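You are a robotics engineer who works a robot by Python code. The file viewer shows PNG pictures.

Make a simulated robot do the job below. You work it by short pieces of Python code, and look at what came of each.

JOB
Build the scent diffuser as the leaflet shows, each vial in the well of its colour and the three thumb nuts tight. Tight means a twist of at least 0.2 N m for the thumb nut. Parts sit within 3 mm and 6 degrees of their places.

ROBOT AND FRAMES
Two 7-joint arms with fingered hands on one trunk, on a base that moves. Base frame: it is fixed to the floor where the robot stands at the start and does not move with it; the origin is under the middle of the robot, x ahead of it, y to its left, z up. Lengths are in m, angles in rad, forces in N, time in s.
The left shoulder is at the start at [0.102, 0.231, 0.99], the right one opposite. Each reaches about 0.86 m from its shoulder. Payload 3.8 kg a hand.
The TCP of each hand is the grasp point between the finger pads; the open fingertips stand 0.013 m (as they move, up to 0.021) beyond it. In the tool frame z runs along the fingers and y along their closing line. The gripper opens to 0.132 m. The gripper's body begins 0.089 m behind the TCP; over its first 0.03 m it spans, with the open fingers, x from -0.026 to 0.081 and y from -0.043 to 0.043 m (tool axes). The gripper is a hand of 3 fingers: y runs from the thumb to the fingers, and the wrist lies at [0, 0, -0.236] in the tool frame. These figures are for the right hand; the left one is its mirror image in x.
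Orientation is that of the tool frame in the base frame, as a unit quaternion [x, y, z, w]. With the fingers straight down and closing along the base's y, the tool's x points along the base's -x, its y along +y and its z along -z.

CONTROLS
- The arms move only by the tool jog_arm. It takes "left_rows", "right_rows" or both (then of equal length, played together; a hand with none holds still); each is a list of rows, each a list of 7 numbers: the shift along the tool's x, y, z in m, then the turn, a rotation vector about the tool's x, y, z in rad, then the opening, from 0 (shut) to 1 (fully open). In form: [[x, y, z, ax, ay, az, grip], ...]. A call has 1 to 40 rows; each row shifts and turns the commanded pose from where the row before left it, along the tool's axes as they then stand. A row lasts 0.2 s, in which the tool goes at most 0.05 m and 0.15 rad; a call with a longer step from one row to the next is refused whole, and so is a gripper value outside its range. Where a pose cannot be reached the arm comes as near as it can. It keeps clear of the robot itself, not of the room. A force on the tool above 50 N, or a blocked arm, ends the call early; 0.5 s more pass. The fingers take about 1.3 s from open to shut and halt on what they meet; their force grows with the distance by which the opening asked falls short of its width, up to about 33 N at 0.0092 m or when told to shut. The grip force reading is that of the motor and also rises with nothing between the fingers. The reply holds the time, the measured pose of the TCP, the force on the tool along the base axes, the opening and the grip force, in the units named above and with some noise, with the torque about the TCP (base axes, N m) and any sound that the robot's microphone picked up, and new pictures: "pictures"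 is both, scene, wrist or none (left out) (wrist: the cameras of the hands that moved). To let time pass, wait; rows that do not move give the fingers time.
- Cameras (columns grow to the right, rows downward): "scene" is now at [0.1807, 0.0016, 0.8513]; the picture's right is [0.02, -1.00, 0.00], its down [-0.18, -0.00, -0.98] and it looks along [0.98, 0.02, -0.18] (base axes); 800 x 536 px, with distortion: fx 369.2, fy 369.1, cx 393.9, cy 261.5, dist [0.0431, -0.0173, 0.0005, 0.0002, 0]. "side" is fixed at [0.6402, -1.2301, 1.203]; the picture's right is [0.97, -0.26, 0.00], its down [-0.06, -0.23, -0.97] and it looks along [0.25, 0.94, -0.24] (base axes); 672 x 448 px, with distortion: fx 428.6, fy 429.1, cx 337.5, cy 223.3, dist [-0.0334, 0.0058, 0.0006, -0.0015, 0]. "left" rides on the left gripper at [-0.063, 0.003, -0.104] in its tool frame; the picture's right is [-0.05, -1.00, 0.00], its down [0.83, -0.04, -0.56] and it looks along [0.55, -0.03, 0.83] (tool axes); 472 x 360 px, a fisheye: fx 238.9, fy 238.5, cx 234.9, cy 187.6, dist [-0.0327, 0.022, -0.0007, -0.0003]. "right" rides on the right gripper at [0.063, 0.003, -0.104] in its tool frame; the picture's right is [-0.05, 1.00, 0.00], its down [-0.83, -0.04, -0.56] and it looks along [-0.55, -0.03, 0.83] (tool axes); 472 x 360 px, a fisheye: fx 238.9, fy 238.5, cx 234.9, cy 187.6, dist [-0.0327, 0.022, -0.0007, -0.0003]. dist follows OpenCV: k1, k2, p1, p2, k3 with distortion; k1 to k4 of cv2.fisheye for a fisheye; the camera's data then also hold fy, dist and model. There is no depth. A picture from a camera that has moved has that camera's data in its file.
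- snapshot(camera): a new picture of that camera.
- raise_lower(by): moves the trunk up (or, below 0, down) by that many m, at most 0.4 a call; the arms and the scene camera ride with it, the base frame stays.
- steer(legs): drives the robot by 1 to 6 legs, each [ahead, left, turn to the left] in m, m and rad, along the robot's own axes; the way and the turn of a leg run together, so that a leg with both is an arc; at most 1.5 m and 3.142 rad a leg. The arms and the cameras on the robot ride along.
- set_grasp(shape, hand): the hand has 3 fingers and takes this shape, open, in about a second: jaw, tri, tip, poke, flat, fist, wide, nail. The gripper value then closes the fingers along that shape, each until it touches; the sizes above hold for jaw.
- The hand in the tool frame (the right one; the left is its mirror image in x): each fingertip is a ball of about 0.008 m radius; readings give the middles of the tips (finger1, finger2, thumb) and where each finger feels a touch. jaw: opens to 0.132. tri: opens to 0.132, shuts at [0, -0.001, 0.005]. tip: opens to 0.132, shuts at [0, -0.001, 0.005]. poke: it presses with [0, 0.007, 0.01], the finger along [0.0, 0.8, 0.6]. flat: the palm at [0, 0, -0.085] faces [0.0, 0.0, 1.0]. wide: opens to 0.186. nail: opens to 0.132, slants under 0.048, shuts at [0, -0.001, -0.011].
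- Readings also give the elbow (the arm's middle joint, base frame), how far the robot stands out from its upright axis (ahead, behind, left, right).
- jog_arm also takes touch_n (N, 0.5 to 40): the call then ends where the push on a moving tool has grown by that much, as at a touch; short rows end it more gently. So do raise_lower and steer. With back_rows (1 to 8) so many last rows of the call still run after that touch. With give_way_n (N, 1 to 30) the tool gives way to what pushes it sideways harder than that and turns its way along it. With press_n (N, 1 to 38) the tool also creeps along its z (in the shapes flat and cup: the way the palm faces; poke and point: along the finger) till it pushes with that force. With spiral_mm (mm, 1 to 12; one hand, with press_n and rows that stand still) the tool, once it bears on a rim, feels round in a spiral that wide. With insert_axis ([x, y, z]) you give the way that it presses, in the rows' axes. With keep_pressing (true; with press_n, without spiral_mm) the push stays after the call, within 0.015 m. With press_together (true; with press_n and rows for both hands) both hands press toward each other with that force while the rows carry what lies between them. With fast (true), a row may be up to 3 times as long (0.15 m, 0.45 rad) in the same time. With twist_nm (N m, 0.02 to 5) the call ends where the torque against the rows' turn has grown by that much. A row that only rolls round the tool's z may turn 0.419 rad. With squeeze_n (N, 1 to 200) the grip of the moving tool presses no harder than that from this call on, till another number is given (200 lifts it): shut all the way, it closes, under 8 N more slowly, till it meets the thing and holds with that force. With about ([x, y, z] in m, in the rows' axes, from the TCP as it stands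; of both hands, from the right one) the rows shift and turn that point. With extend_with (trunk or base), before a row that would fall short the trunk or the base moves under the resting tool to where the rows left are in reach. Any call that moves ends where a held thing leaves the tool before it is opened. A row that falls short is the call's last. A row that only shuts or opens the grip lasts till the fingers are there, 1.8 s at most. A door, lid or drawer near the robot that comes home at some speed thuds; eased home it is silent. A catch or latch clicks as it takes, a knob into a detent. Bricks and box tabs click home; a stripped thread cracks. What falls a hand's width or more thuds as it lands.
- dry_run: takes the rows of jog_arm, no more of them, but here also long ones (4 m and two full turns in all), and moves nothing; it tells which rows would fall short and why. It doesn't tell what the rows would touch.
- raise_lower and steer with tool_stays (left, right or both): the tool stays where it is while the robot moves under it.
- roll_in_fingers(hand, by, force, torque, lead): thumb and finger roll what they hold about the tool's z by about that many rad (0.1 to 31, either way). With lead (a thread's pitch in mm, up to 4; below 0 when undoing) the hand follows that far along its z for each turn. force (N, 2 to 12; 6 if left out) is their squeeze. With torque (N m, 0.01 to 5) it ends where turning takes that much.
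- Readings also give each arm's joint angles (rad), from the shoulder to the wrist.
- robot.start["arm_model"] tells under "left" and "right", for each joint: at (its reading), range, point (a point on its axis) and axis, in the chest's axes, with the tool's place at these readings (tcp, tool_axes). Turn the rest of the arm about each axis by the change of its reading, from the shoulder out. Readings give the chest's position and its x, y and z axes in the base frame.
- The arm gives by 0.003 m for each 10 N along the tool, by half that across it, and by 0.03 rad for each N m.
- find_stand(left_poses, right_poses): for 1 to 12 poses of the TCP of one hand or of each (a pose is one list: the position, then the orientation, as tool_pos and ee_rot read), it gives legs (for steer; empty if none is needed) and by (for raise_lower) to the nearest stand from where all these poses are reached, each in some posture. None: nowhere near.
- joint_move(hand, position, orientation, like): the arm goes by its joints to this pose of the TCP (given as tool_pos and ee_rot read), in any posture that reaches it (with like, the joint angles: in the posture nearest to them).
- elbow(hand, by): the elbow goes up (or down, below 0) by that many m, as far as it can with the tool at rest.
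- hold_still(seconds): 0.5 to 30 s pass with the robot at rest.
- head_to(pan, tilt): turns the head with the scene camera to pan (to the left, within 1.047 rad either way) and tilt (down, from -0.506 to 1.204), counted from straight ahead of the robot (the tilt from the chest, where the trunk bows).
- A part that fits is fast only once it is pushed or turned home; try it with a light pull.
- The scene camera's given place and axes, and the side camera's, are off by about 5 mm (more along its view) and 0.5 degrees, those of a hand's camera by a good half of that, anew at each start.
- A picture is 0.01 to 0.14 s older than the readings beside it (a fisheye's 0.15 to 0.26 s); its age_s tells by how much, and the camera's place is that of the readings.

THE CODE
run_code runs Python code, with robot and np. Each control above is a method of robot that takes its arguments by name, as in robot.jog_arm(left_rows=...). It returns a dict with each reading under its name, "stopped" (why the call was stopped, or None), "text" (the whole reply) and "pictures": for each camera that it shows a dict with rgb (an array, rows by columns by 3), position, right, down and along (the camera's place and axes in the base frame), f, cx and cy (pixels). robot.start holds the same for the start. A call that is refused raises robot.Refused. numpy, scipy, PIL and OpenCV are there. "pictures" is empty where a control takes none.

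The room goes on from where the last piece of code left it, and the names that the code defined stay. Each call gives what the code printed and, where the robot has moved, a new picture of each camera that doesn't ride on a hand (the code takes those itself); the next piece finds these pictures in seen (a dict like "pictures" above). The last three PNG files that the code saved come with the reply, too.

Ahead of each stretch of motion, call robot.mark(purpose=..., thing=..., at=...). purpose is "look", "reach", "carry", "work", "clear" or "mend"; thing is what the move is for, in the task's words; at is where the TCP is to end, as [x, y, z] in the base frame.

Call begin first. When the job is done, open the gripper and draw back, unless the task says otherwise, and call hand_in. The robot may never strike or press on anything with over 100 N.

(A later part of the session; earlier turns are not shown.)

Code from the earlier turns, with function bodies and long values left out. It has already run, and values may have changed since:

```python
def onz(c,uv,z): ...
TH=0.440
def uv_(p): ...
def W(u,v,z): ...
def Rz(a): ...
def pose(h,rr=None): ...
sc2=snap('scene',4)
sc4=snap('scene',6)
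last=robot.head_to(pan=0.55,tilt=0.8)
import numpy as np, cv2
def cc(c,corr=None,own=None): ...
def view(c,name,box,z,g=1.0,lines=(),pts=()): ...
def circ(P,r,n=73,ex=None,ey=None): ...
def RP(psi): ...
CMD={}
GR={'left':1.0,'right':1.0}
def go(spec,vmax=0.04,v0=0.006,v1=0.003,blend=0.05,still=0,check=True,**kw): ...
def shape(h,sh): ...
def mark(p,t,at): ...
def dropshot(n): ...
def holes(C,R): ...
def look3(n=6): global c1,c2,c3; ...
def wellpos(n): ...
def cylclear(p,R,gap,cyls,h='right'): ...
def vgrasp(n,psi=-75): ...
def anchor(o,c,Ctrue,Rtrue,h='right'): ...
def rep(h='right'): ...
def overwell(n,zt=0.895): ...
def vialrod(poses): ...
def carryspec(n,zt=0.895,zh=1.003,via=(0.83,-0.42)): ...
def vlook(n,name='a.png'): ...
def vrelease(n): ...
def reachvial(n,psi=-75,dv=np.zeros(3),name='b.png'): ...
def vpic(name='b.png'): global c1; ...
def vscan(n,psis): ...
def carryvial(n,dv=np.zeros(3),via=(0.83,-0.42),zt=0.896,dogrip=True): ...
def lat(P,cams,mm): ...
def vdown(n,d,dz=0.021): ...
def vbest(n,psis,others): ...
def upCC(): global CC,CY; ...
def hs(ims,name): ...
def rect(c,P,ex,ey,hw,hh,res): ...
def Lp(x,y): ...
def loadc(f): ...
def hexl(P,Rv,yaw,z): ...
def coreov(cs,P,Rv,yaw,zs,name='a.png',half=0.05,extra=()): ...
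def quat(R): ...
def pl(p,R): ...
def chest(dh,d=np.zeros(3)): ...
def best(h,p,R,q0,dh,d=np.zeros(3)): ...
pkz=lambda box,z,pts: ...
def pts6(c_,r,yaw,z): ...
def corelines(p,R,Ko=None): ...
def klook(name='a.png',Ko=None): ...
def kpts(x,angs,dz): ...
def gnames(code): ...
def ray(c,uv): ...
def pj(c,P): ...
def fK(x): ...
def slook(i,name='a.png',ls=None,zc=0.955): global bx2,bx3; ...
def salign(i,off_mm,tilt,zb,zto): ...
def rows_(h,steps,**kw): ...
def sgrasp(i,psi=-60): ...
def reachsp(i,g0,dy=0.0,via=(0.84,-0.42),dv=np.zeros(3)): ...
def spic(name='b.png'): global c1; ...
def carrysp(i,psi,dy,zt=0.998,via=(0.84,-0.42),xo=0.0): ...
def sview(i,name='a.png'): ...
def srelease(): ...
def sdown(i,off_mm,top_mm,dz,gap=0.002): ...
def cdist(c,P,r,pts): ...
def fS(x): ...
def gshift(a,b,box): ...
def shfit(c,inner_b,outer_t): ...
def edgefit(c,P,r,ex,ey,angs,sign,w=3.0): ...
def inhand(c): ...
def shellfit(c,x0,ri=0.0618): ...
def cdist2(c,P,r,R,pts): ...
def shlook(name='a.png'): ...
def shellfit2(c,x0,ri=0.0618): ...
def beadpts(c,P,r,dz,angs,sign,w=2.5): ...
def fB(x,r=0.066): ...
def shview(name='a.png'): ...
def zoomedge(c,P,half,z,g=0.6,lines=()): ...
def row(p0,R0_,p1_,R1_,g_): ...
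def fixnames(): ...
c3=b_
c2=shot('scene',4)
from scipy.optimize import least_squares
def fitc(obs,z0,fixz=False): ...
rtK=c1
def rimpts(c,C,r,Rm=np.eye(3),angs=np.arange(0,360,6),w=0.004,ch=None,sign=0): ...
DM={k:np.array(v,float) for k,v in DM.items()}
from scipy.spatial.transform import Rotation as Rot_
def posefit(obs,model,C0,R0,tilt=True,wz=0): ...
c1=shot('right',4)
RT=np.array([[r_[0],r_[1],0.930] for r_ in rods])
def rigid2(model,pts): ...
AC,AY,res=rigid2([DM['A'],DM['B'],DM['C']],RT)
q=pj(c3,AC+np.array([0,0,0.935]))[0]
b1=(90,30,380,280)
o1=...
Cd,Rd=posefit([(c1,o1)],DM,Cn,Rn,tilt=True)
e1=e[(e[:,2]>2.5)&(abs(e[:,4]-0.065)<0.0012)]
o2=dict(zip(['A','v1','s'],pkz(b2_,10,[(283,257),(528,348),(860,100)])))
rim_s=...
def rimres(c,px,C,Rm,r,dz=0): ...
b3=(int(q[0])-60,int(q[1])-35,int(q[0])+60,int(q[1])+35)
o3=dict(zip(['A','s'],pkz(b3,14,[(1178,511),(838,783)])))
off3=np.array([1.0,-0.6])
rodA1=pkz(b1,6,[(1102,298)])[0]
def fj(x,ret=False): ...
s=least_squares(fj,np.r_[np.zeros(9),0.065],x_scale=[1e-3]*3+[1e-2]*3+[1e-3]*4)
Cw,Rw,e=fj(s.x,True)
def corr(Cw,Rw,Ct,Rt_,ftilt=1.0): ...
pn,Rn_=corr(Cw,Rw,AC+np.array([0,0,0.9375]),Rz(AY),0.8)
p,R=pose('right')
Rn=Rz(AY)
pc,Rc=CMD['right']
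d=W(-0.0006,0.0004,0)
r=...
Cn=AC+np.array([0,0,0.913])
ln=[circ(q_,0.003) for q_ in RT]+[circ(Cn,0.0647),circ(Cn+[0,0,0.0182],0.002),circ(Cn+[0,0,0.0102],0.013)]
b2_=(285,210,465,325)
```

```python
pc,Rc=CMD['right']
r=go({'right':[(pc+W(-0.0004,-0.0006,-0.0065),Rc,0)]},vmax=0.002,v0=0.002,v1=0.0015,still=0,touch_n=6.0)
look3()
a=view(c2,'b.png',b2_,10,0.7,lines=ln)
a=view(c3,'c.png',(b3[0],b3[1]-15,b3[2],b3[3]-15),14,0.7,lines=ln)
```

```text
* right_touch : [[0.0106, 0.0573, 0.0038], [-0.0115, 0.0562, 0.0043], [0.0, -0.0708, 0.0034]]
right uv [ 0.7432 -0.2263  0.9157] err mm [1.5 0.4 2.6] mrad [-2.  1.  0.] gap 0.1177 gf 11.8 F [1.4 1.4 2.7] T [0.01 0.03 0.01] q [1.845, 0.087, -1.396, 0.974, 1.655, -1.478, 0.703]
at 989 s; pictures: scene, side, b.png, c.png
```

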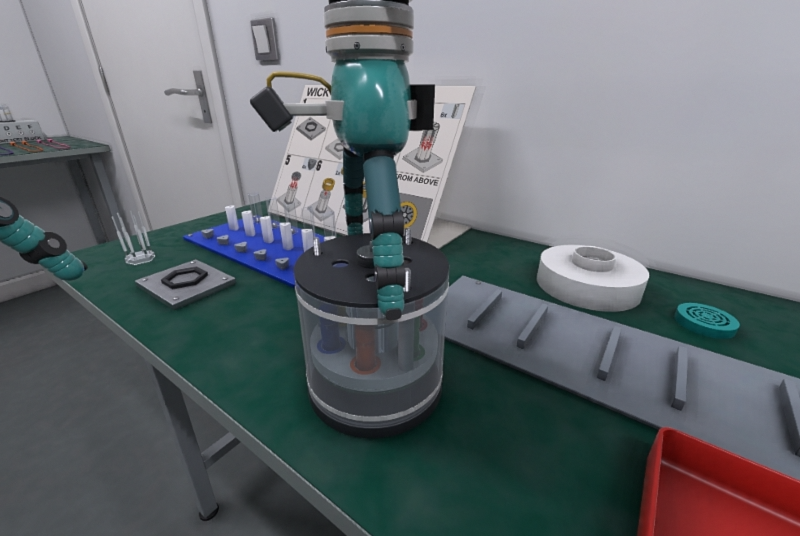

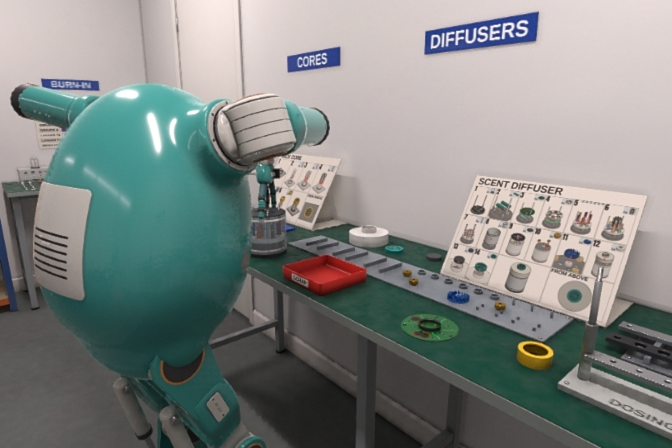

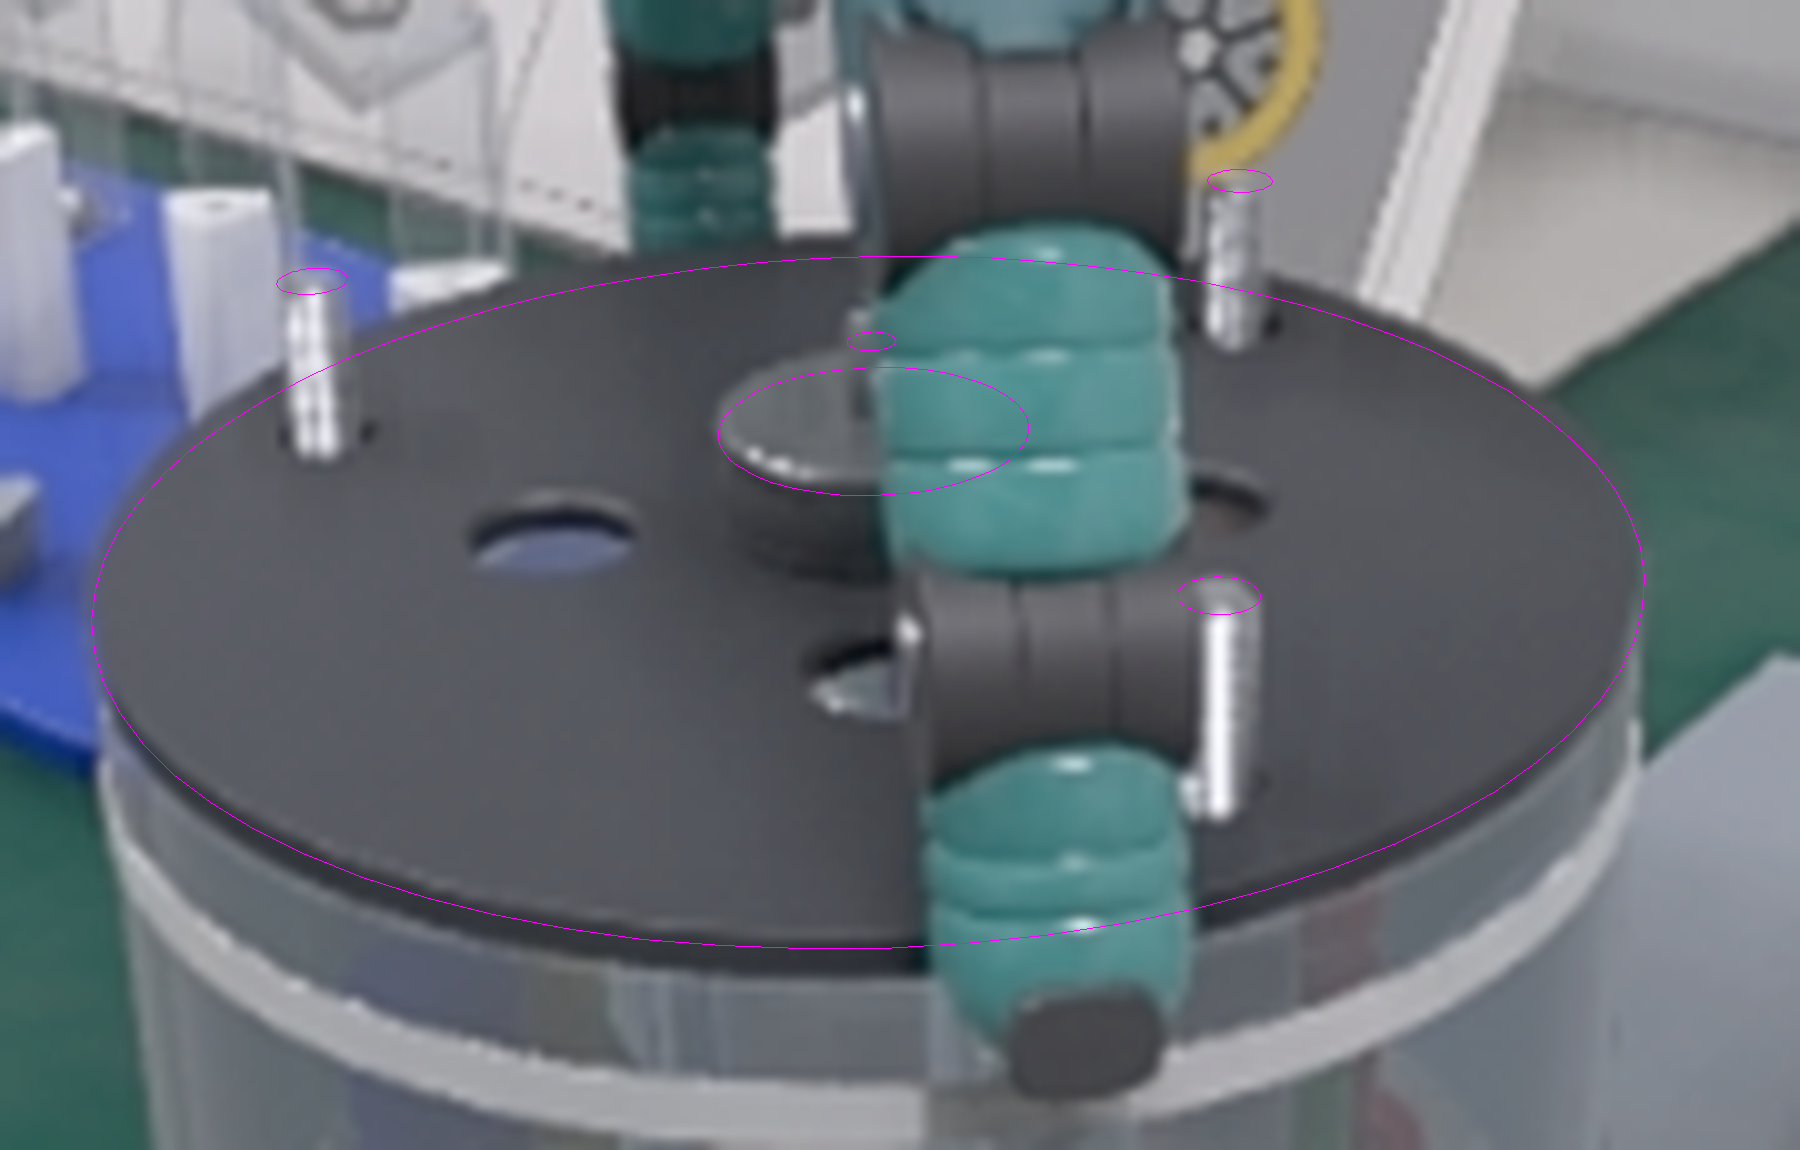

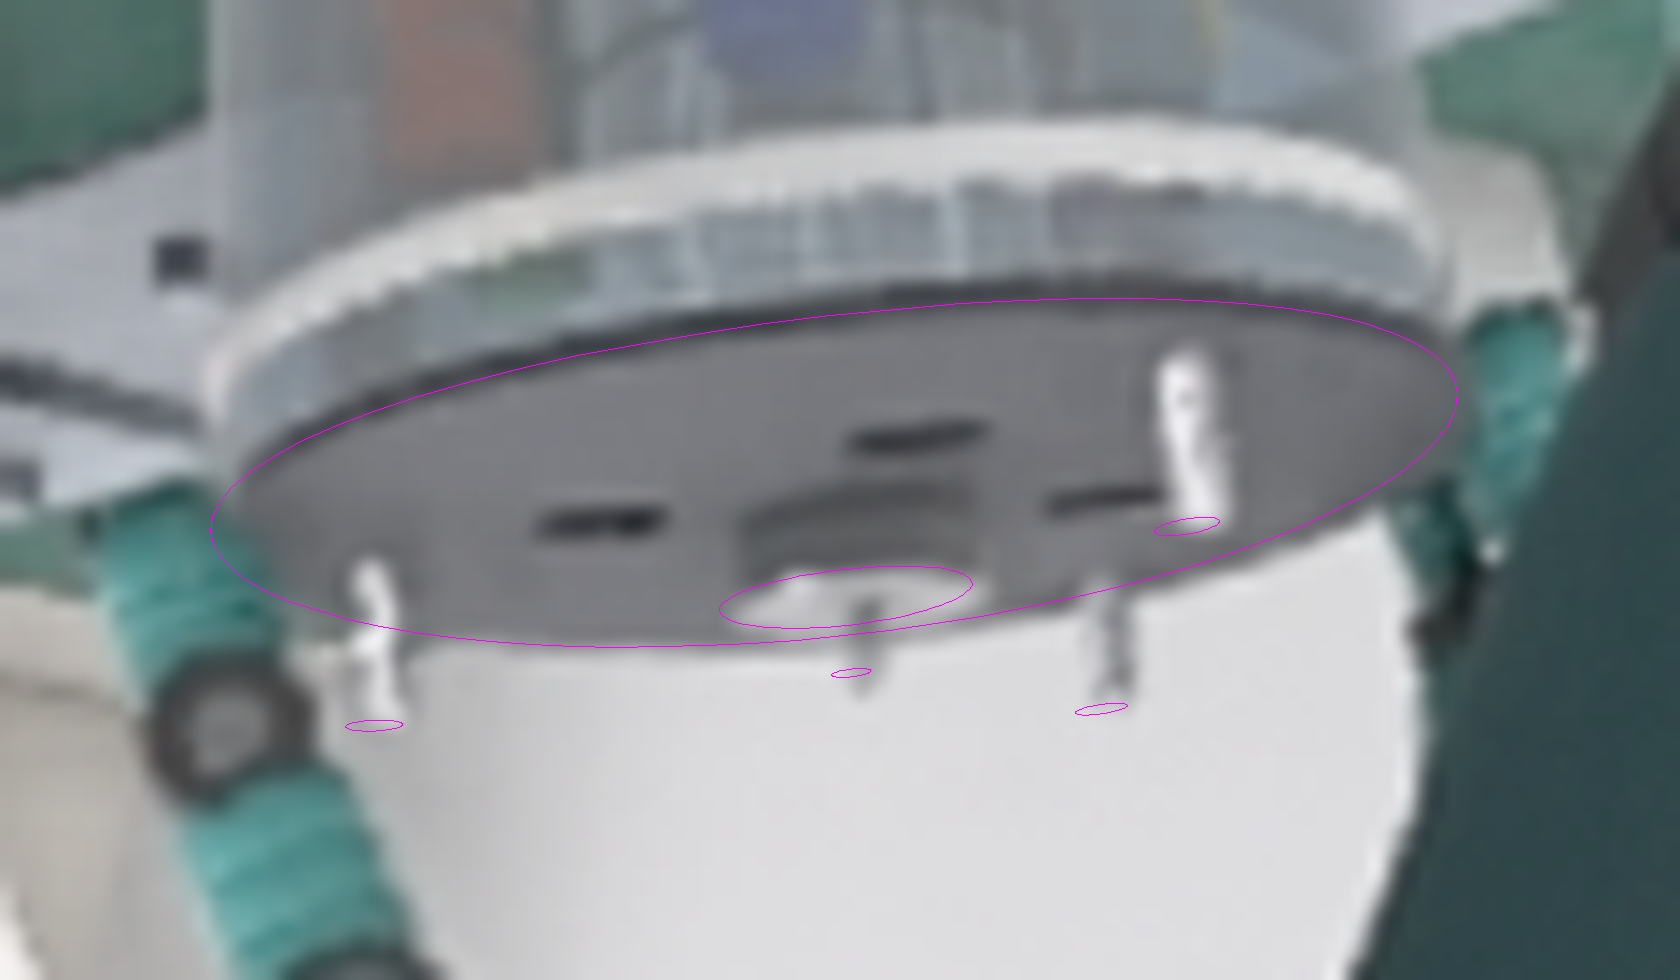

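```python
p,R=pose('right')
mark('clear','motor deck',p+np.array([0,0,0.004]))
r=rows_('right',[(np.array([0,0,0.001]),0.78),(np.array([0,0,0.002]),0.84),(np.array([0,0,0.002]),0.84)])
print(GR,CMD['right'][0],pose('right')[0])
look3()
a=view(c2,'a.png',b2_,9,0.7,lines=ln)
N1=W(0.9091,-0.673,0.7995)
ims=[]
for c,zm,hw in ((rtK,12,25),(sc4,16,19),(sc2,16,19)):
    q=pj(c,N1-[0,0,0.005])[0]
    ims.append(view(c,None,(int(q[0])-hw,int(q[1])-hw,int(q[0])+hw,int(q[1])+hw),zm,0.8,lines=[circ(N1,0.0115),circ(N1-[0,0,0.015],0.0115)]))
hs(ims,'b.png')
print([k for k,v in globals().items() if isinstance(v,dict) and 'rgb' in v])
```

```text
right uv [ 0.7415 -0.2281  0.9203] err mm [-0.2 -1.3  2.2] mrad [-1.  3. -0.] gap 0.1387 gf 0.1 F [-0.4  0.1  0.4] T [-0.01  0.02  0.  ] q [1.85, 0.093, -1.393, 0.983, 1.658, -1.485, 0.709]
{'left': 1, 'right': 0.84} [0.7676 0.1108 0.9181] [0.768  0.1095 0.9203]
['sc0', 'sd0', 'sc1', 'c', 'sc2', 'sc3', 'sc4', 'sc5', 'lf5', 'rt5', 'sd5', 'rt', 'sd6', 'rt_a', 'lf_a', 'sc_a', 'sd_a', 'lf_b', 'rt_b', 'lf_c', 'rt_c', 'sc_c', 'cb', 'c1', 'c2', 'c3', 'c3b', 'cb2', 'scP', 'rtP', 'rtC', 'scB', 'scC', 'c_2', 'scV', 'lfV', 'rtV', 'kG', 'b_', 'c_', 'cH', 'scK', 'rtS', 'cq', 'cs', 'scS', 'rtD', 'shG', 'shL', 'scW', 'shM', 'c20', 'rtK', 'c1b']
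at 993 s; pictures: scene, side, a.png, b.png
```

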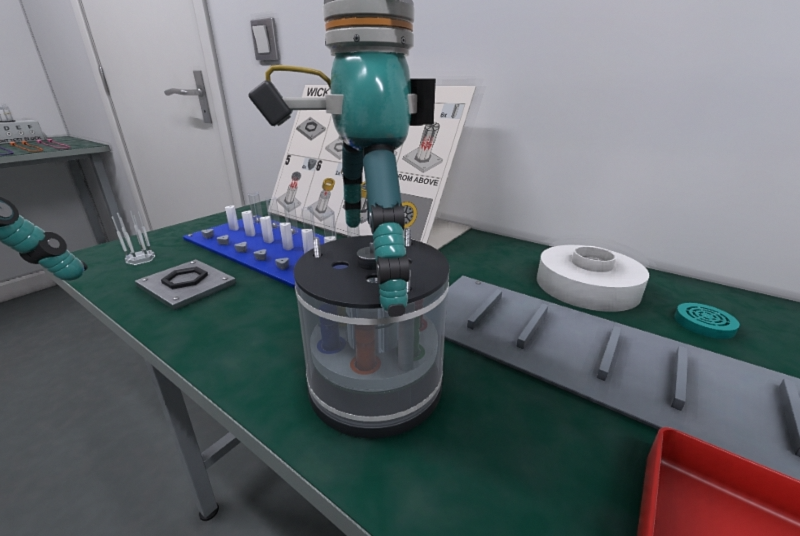

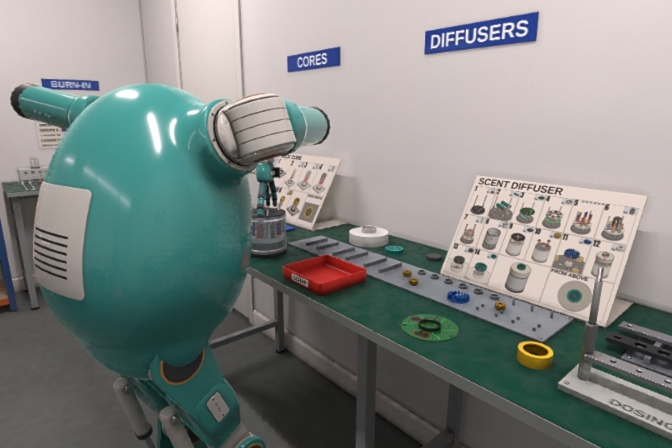

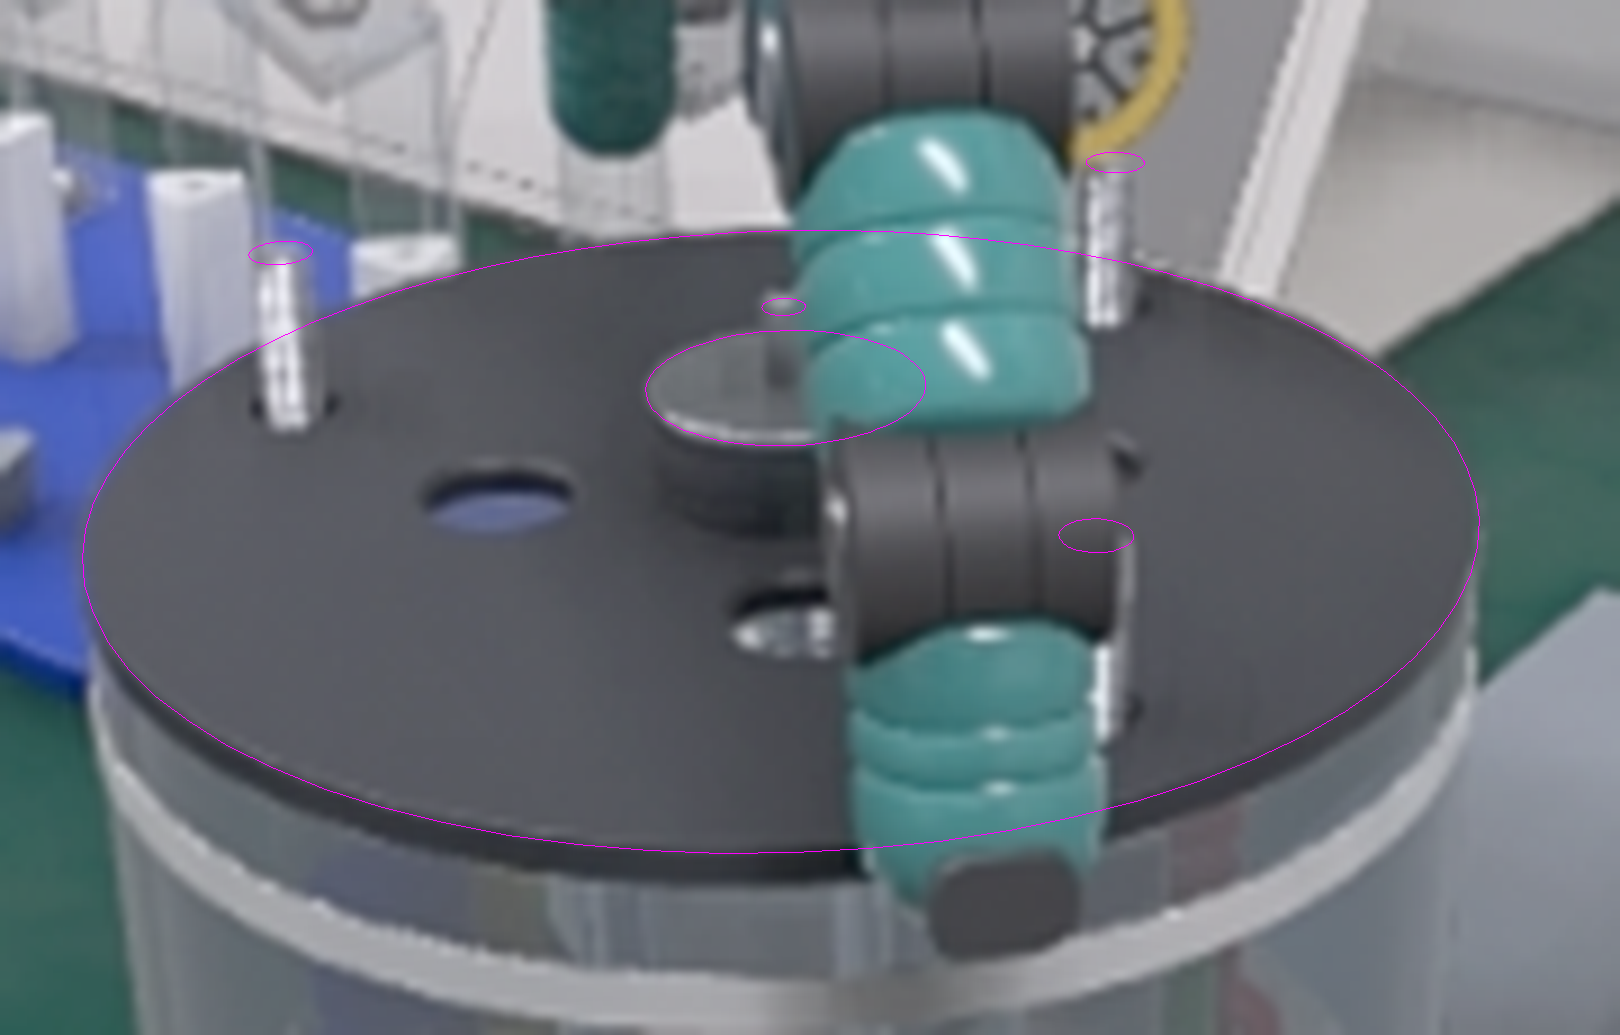

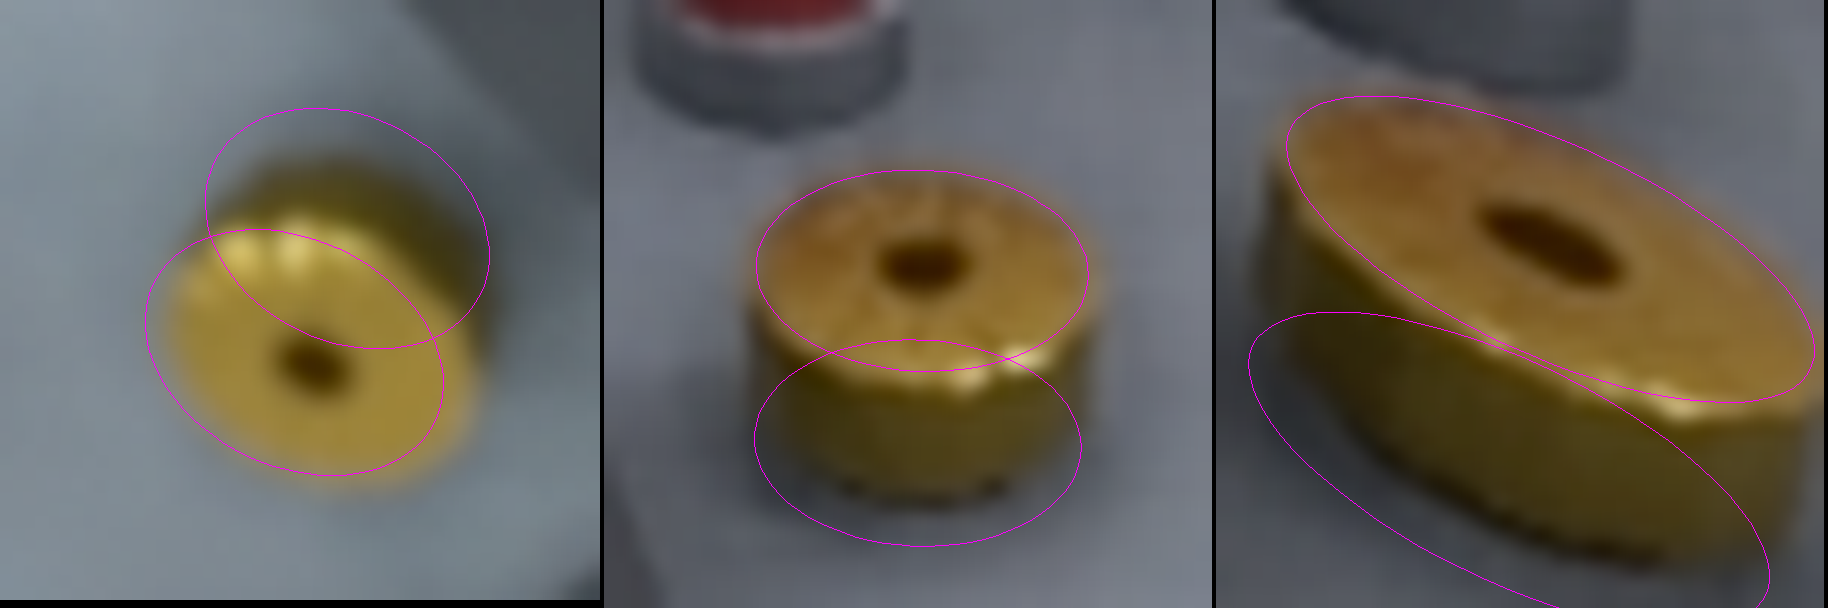

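```python
def RL(phi,pitch=0.0):
    z=W(np.cos(phi)*np.cos(pitch),np.sin(phi)*np.cos(pitch),-np.sin(pitch))
    y=W(-np.sin(phi),np.cos(phi),0)
    return np.stack([np.cross(y,z),y,z],1)
pl,Rl=pose('left')
print(uv_(pl),(Rz(-TH)@Rl).round(2),last['left_joint angles'])
print(robot.start['arm_model']['left'])
def test_left(path):
    p0,R0=pose('left'); rows=[]
    for p1,R1 in path:
        rows.append(list(R0.T@(p1-p0))+list(Rot_.from_matrix(R0.T@R1).as_rotvec())+[1])
        p0,R0=p1,R1
    r=robot.dry_run(left_rows=rows); return r['text']
for phi in (-20,-35):
  Rh=RL(np.radians(phi)); ph=AC+np.array([0,0,0.875])-0.010*Rh[:,2]
  pre=ph-0.09*Rh[:,2]
  # roll either way through an intermediate orientation
  zm=Rl[:,2]+Rh[:,2]; zm/=np.linalg.norm(zm)
  ax=np.cross(Rl[:,2],zm); Rm0=Rot_.from_rotvec(ax/np.linalg.norm(ax)*np.arccos(Rl[:,2]@zm)).as_matrix()@Rl
  for sgn in (1,-1):
    Rm=Rm0@Rz(sgn*np.pi/2)
    print(phi,sgn,test_left([((pl+pre)/2,Rm),(pre,Rh),(ph,Rh)]))
```

```text
[ 0.5157 -0.1117  0.9272] [[ 0.57 -0.79  0.23]
 [-0.73 -0.61 -0.3 ]
 [ 0.37  0.   -0.93]] [2.04, 2.169, -2.185, 2.449, -1.401, 0.918, 0.89]
{'at': [2.92657, 1.13272, -1.43658, 1.54566, -0.83462, 2.00992, -0.36809], 'range': [[-1.15192, 2.96706], [-0.40143, 2.56563], [-2.56563, 2.56563], [0.03491, 2.51327], [-2.86234, 2.86234], [-2.00713, 2.00713], [-3.00197, 3.00197]], 'point': [[0.02, 0.1739, 0.0], [0.0244, 0.231, 0.0385], [0.0382, 0.2805, 0.1204], [0.0714, 0.3708, 0.3267], [0.0784, 0.3062, 0.4024], [0.0843, 0.1354, 0.5107], [0.1153, 0.1354, 0.4653]], 'axis': [[0.0, -0.9553, -0.2955], [-0.977, -0.063, 0.2038], [-0.1435, -0.5124, -0.8467], [0.9893, -0.0522, -0.1362], [-0.0292, 0.8441, -0.5354], [0.7702, 0.3605, 0.5262], [-0.5643, 0.0005, 0.8256]], 'slides': [False, False, False, False, False, False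, False], 'tcp': [0.2177, 0.1353, 0.3156], 'tool_axes': [[-0.8256, -0.0008, -0.5643], [-0.0004, 1.0, -0.0008], [0.5643, -0.0005, -0.8256]]}
-20 1 left hand would fall short: row 1, 2, 3 (row 1: joint 3, 4 at its end (1 is at the shoulder); short by 0.062 m and 1.274 rad; another posture of the arm reaches the last pose; with extend_with the robot looks for a place from which the rows are in reach)
left fingertips at the last pose, as now bent (base frame): [[0.751, 0.177, 0.888], [0.752, 0.177, 0.864], [0.764, 0.029, 0.876]]
-20 -1 every row is in reach
left fingertips at the last pose, as now bent (base frame): [[0.751, 0.177, 0.888], [0.752, 0.177, 0.864], [0.764, 0.029, 0.876]]
-35 1 left hand would fall short: row 2, 3 (row 2: joint 3, 7 at its end (1 is at the shoulder); short by 0.076 m and 1.379 rad; another posture of the arm reaches the last pose; with extend_with the robot looks for a place from which the rows are in reach)
left fingertips at the last pose, as now bent (base frame): [[0.771, 0.178, 0.888], [0.771, 0.178, 0.864], [0.744, 0.031, 0.876]]
-35 -1 every row is in reach
left fingertips at the last pose, as now bent (base frame): [[0.771, 0.178, 0.888], [0.771, 0.178, 0.864], [0.744, 0.031, 0.876]]
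at 998 s; pictures: scene, side
```

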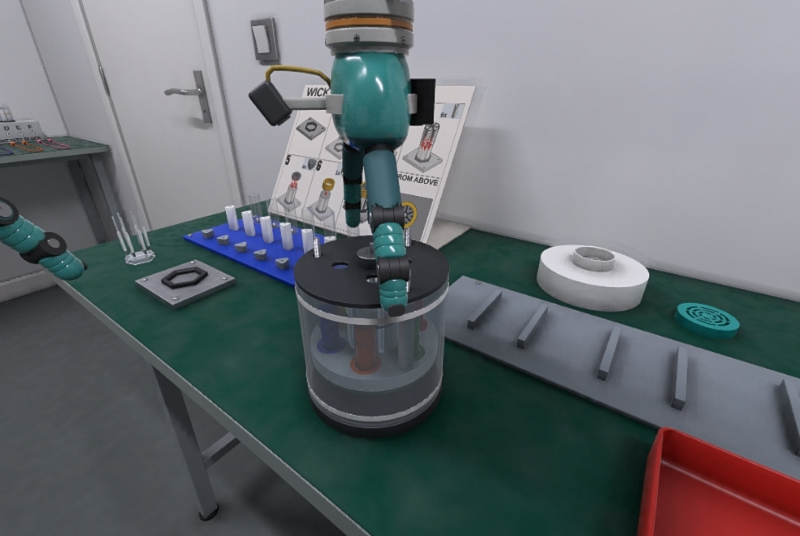

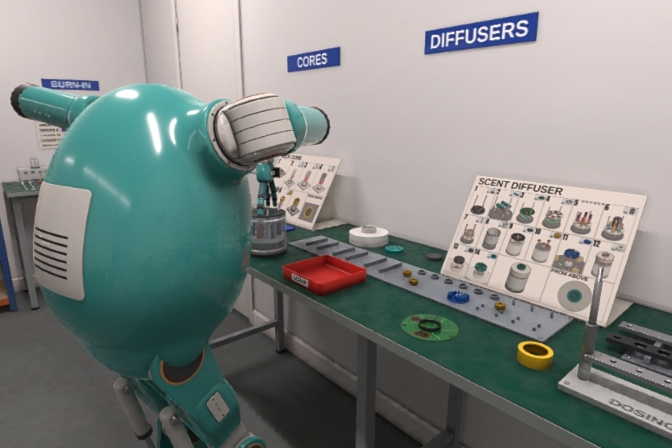

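```python
Rh=RL(np.radians(-22)); ph=AC+np.array([0,0,0.875])-0.010*Rh[:,2]
pre=ph-0.085*Rh[:,2]
zm=Rl[:,2]+Rh[:,2]; zm/=np.linalg.norm(zm)
ax=np.cross(Rl[:,2],zm); Rm0=Rot_.from_rotvec(ax/np.linalg.norm(ax)*np.arccos(Rl[:,2]@zm)).as_matrix()@Rl
Rm=Rm0@Rz(-np.pi/2)
pl,Rl=CMD['left']
pc,Rc=CMD['right']
Rn0=RP(np.radians(-5))
N1=W(0.9091,-0.673,0.7995)
pn=N1-Rn0@np.array([0,0.002,0]); pn[2]=0.802
mark('reach','thumb nut',pn)
spec={'right':[(pc+np.array([0,0,0.055]),Rc,0.84),(W(0.82,-0.42,0.975),RP(np.radians(-25)),0.78),(pn+np.array([0,0,0.10]),Rn0,0.71),(pn+np.array([0,0,0.06]),Rn0,0.71)],
      'left':[((pl+pre)/2,Rm,1),(pre,Rh,1)]}
r=go(spec,vmax=0.04,blend=0.04,still=0)
shape('right','tip'); shape('left','wide')
print(last['right_fingertips'],last['left_fingertips'],last['left_elbow'])
look3()
ln=[circ(N1,0.0125),circ(N1,0.003)]
a=view(c1,'a.png',(0,0,472,360),3,0.7,lines=ln)
ln=[circ(AC+[0,0,0.913],0.0647)]+[circ(q_,0.003) for q_ in RT]+[circ(AC+[0,0,0.7935],0.066)]
a=view(c3,'b.png',(0,0,472,360),3,0.7,lines=ln)
```

```text
right uv [ 0.9083 -0.6752  0.8614] err mm [-0.6 -0.2 -0.6] mrad [-2.  7. -1.] gap 0.1313 gf 0.1 F [ 0.2 -0.8  0.3] T [-0.04 -0.    0.  ] q [1.396, 1.239, -1.361, 1.609, 1.588, -1.306, -0.532]
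left uv [ 0.6471 -0.1956  0.8748] err mm [ 0.3 -0.5 -0.2] mrad [-4. -1. -2.] gap 0.1319 gf 0.1 F [-0.6 -0.4  0.8] T [-0.   -0.01  0.  ] q [1.049, 1.344, -2.061, 2.128, 1.548, 1.19, 0.983]
right uv [ 0.9084 -0.6752  0.8618] err mm [-0.5 -0.3 -0.2] mrad [-0.  6.  1.] gap 0.1313 gf 0.1 F [ 0.1  0.4 -0.3] T [ 0.02  0.04 -0.01] q [1.396, 1.241, -1.361, 1.611, 1.588, -1.306, -0.532]
[[0.0109, 0.0737, 0.0045], [-0.0118, 0.0737, 0.0055], [0.0001, -0.0744, 0.0043]]
left uv [ 0.6468 -0.1952  0.8749] err mm [-0.1 -0.1 -0.1] mrad [-3. -3. -4.] gap 0.1852 gf 0.0 F [ 0.1 -0.6  0.3] T [ 0.01  0.   -0.01] q [1.047, 1.346, -2.063, 2.128, 1.546, 1.192, 0.983]
[[-0.0122, 0.1016, -0.012], [0.0122, 0.1021, -0.0115], [-0.0004, -0.1006, -0.0156]]
[[0.0109, 0.0737, 0.0045], [-0.0118, 0.0737, 0.0055], [0.0001, -0.0744, 0.0043]] [[-0.0122, 0.1016, -0.012], [0.0122, 0.1021, -0.0115], [-0.0004, -0.1006, -0.0156]] [0.3148, 0.2103, 1.1218]
at 1011 s; pictures: scene, side, a.png, b.png
```

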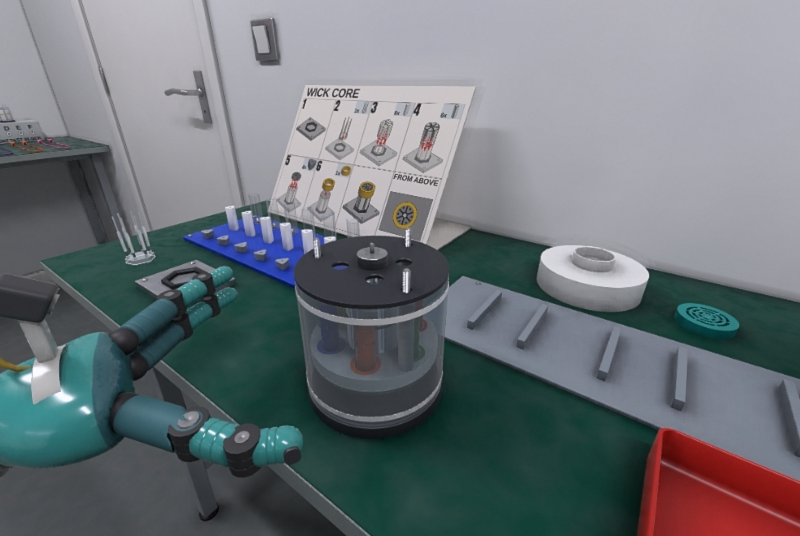

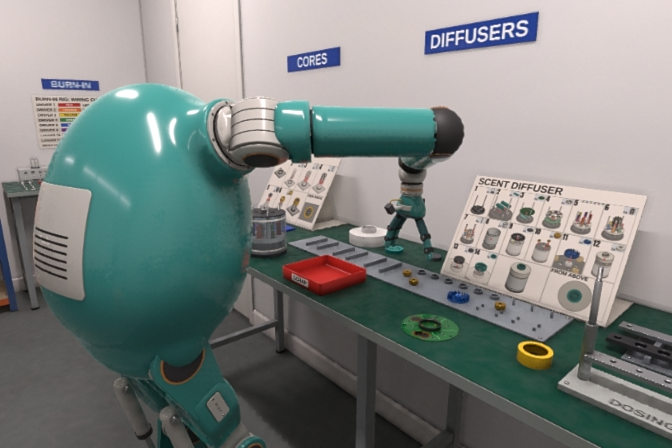

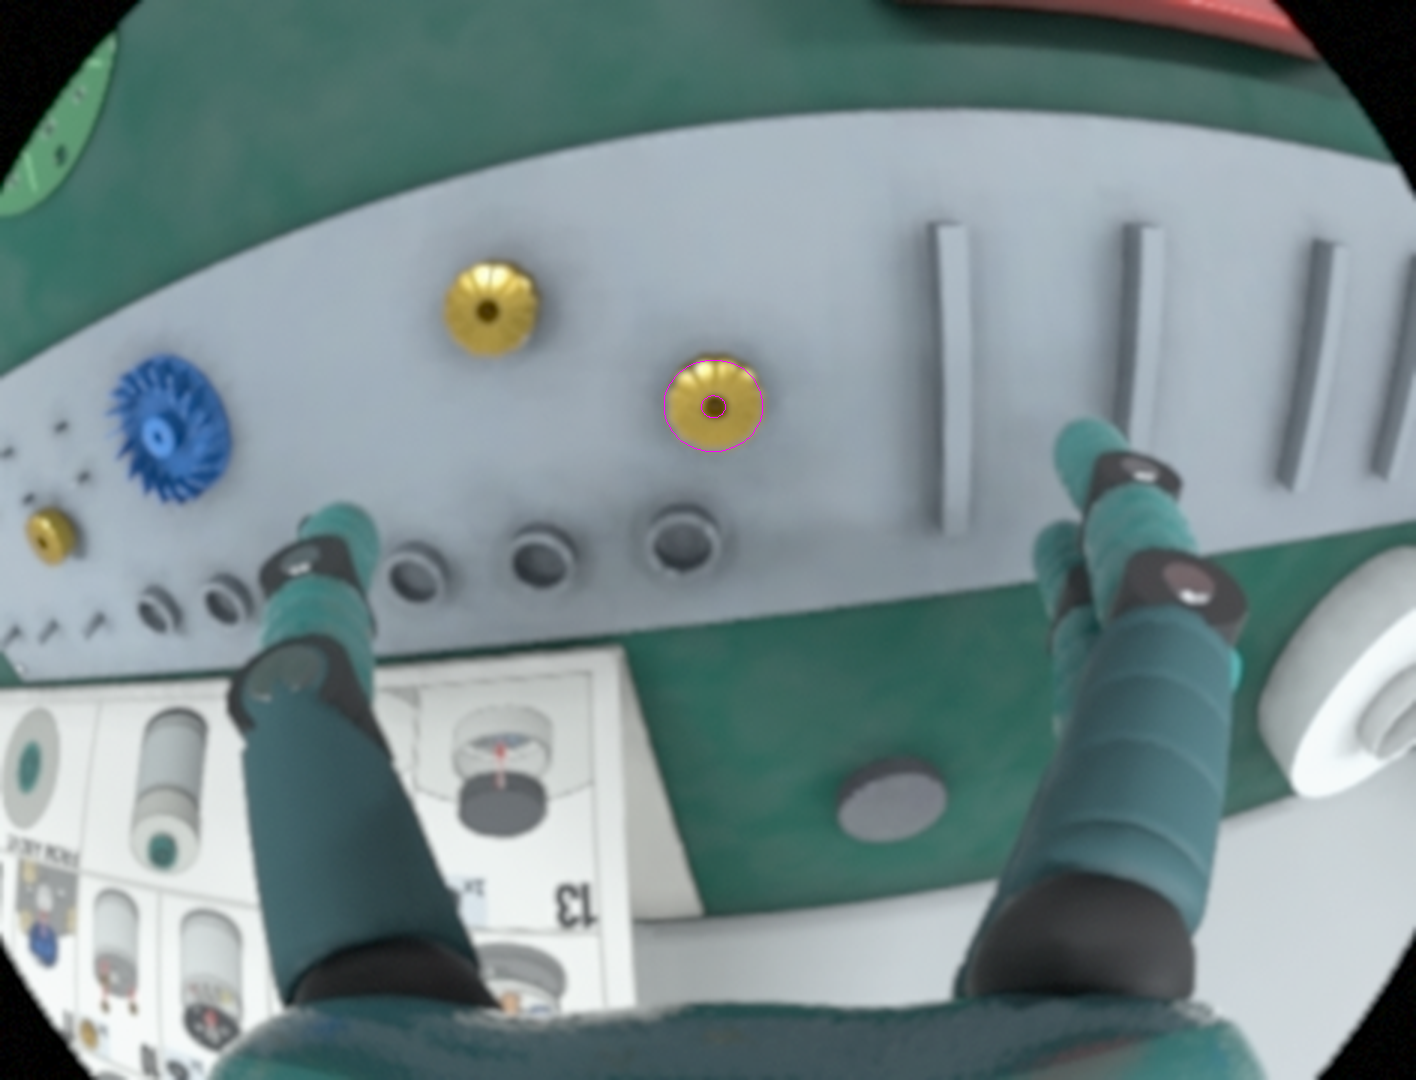

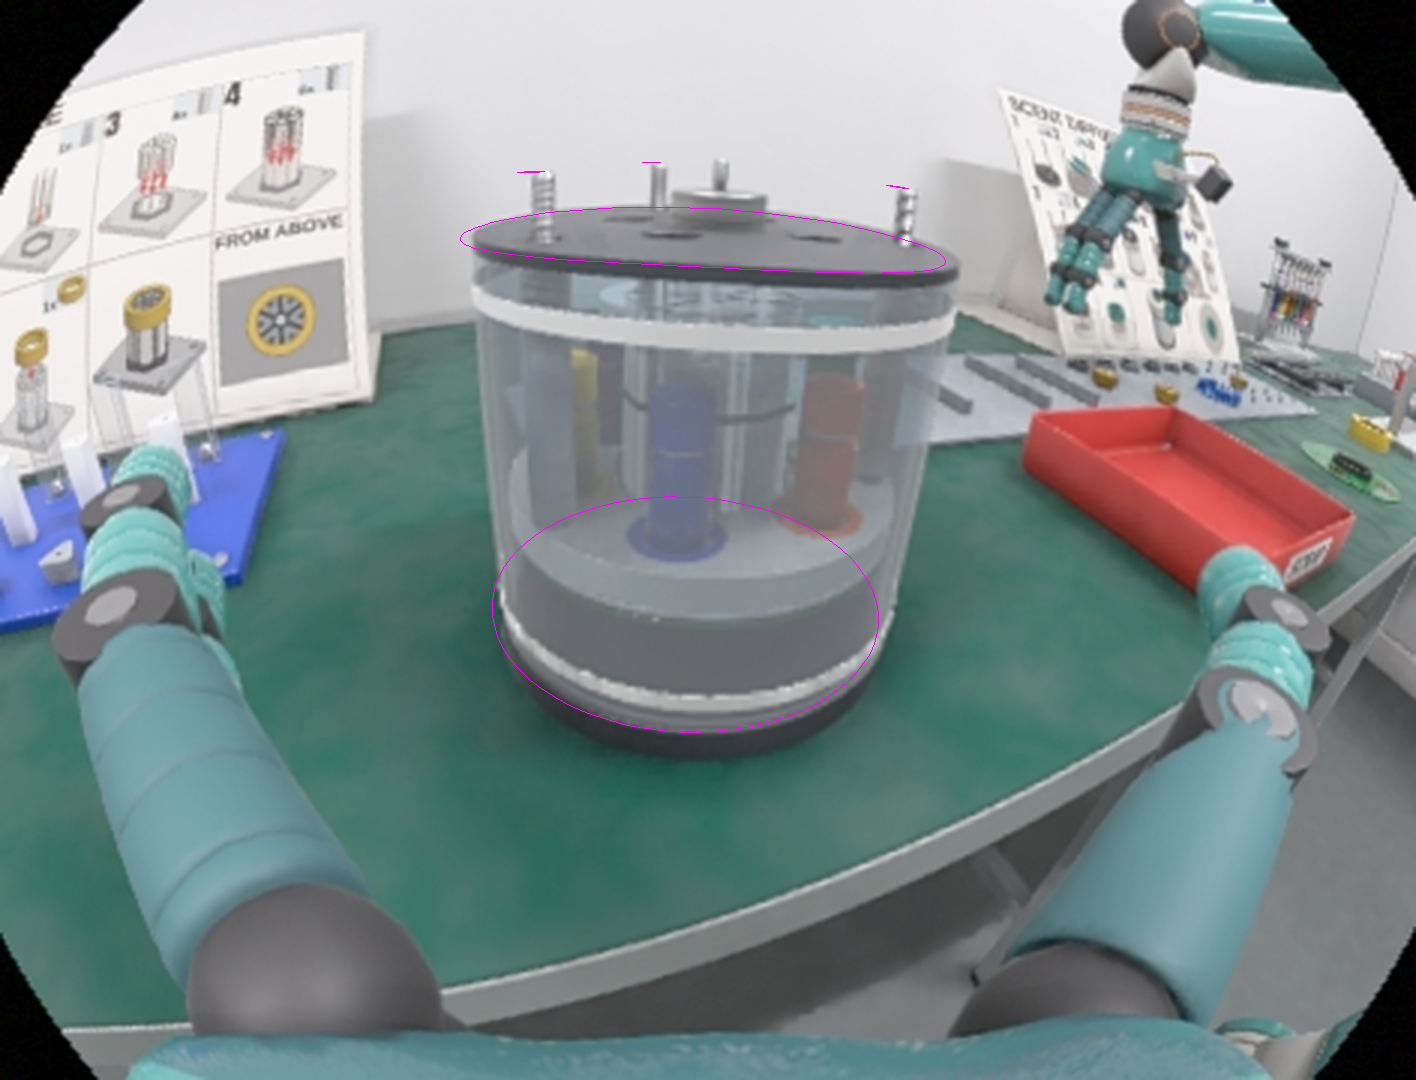

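```python
rtN=c1
for nm,q,z in (('n1',(714,406),0.7995),('n2',(487,311),0.7995),('n3',(43,541),0.7995),('imp',(158,437),0.800)):
    print(nm,uv_(onz(cc(c1),pkz((0,0,472,360),3,[q])[0],z).ravel()).round(4))
pc,Rc=CMD['right']; p,R=pose('right')
tgt=pc+(pn-p)+np.array([0,0,0.0003])
plc,Rlc=CMD['left']
mark('reach','thumb nut',pn)
spec={'right':[(np.array([tgt[0],tgt[1],0.825]),Rc,0.40),(tgt,Rc,0.31)],
      'left':[(ph,Rlc,0.90)]}
r=go(spec,vmax=0.014,v1=0.003,blend=0.01,still=2)
print(last['right_fingertips'],last['left_fingertips'])
look3()
ln=[circ(N1,0.0125),circ(N1,0.003)]
a=view(c1,'a.png',(136,100,336,260),7,0.7,lines=ln)
ln=[circ(AC+[0,0,0.913],0.0647)]+[circ(q_,0.003) for q_ in RT]
a=view(c3,'b.png',(0,0,472,360),3,0.7,lines=ln)
```

```text
n1 [ 0.9089 -0.6728  0.7995]
n2 [ 0.8742 -0.7246  0.7995]
n3 [ 0.9072 -0.9459  0.7995]
imp [ 0.883 -0.848  0.8  ]
right uv [ 0.9101 -0.6748  0.8027] err mm [ 0.6 -0.2  0.1] mrad [-0.  6.  1.] gap 0.0396 gf 0.1 F [ 0.6 -0.5  0.4] T [-0.04  0.02 -0.01] q [1.309, 1.168, -1.382, 1.538, 1.522, -1.213, -0.545]
left uv [ 0.7268 -0.2274  0.8764] err mm [ 1.1 -0.5  1.4] mrad [-2. -2. -1.] gap 0.1655 gf 0.0 F [-0.3  0.7  0. ] T [-0.02 -0.02 -0.01] q [1.14, 1.196, -1.962, 2.046, 1.749, 1.098, 0.937]
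[[0.0119, 0.0246, 0.0037], [-0.012, 0.0251, 0.0046], [0.0002, -0.0278, 0.0031]] [[-0.0121, 0.0913, -0.007], [0.0115, 0.0917, -0.0068], [-0.0005, -0.0926, -0.0076]]
at 1017 s; pictures: scene, side, a.png, b.png
```

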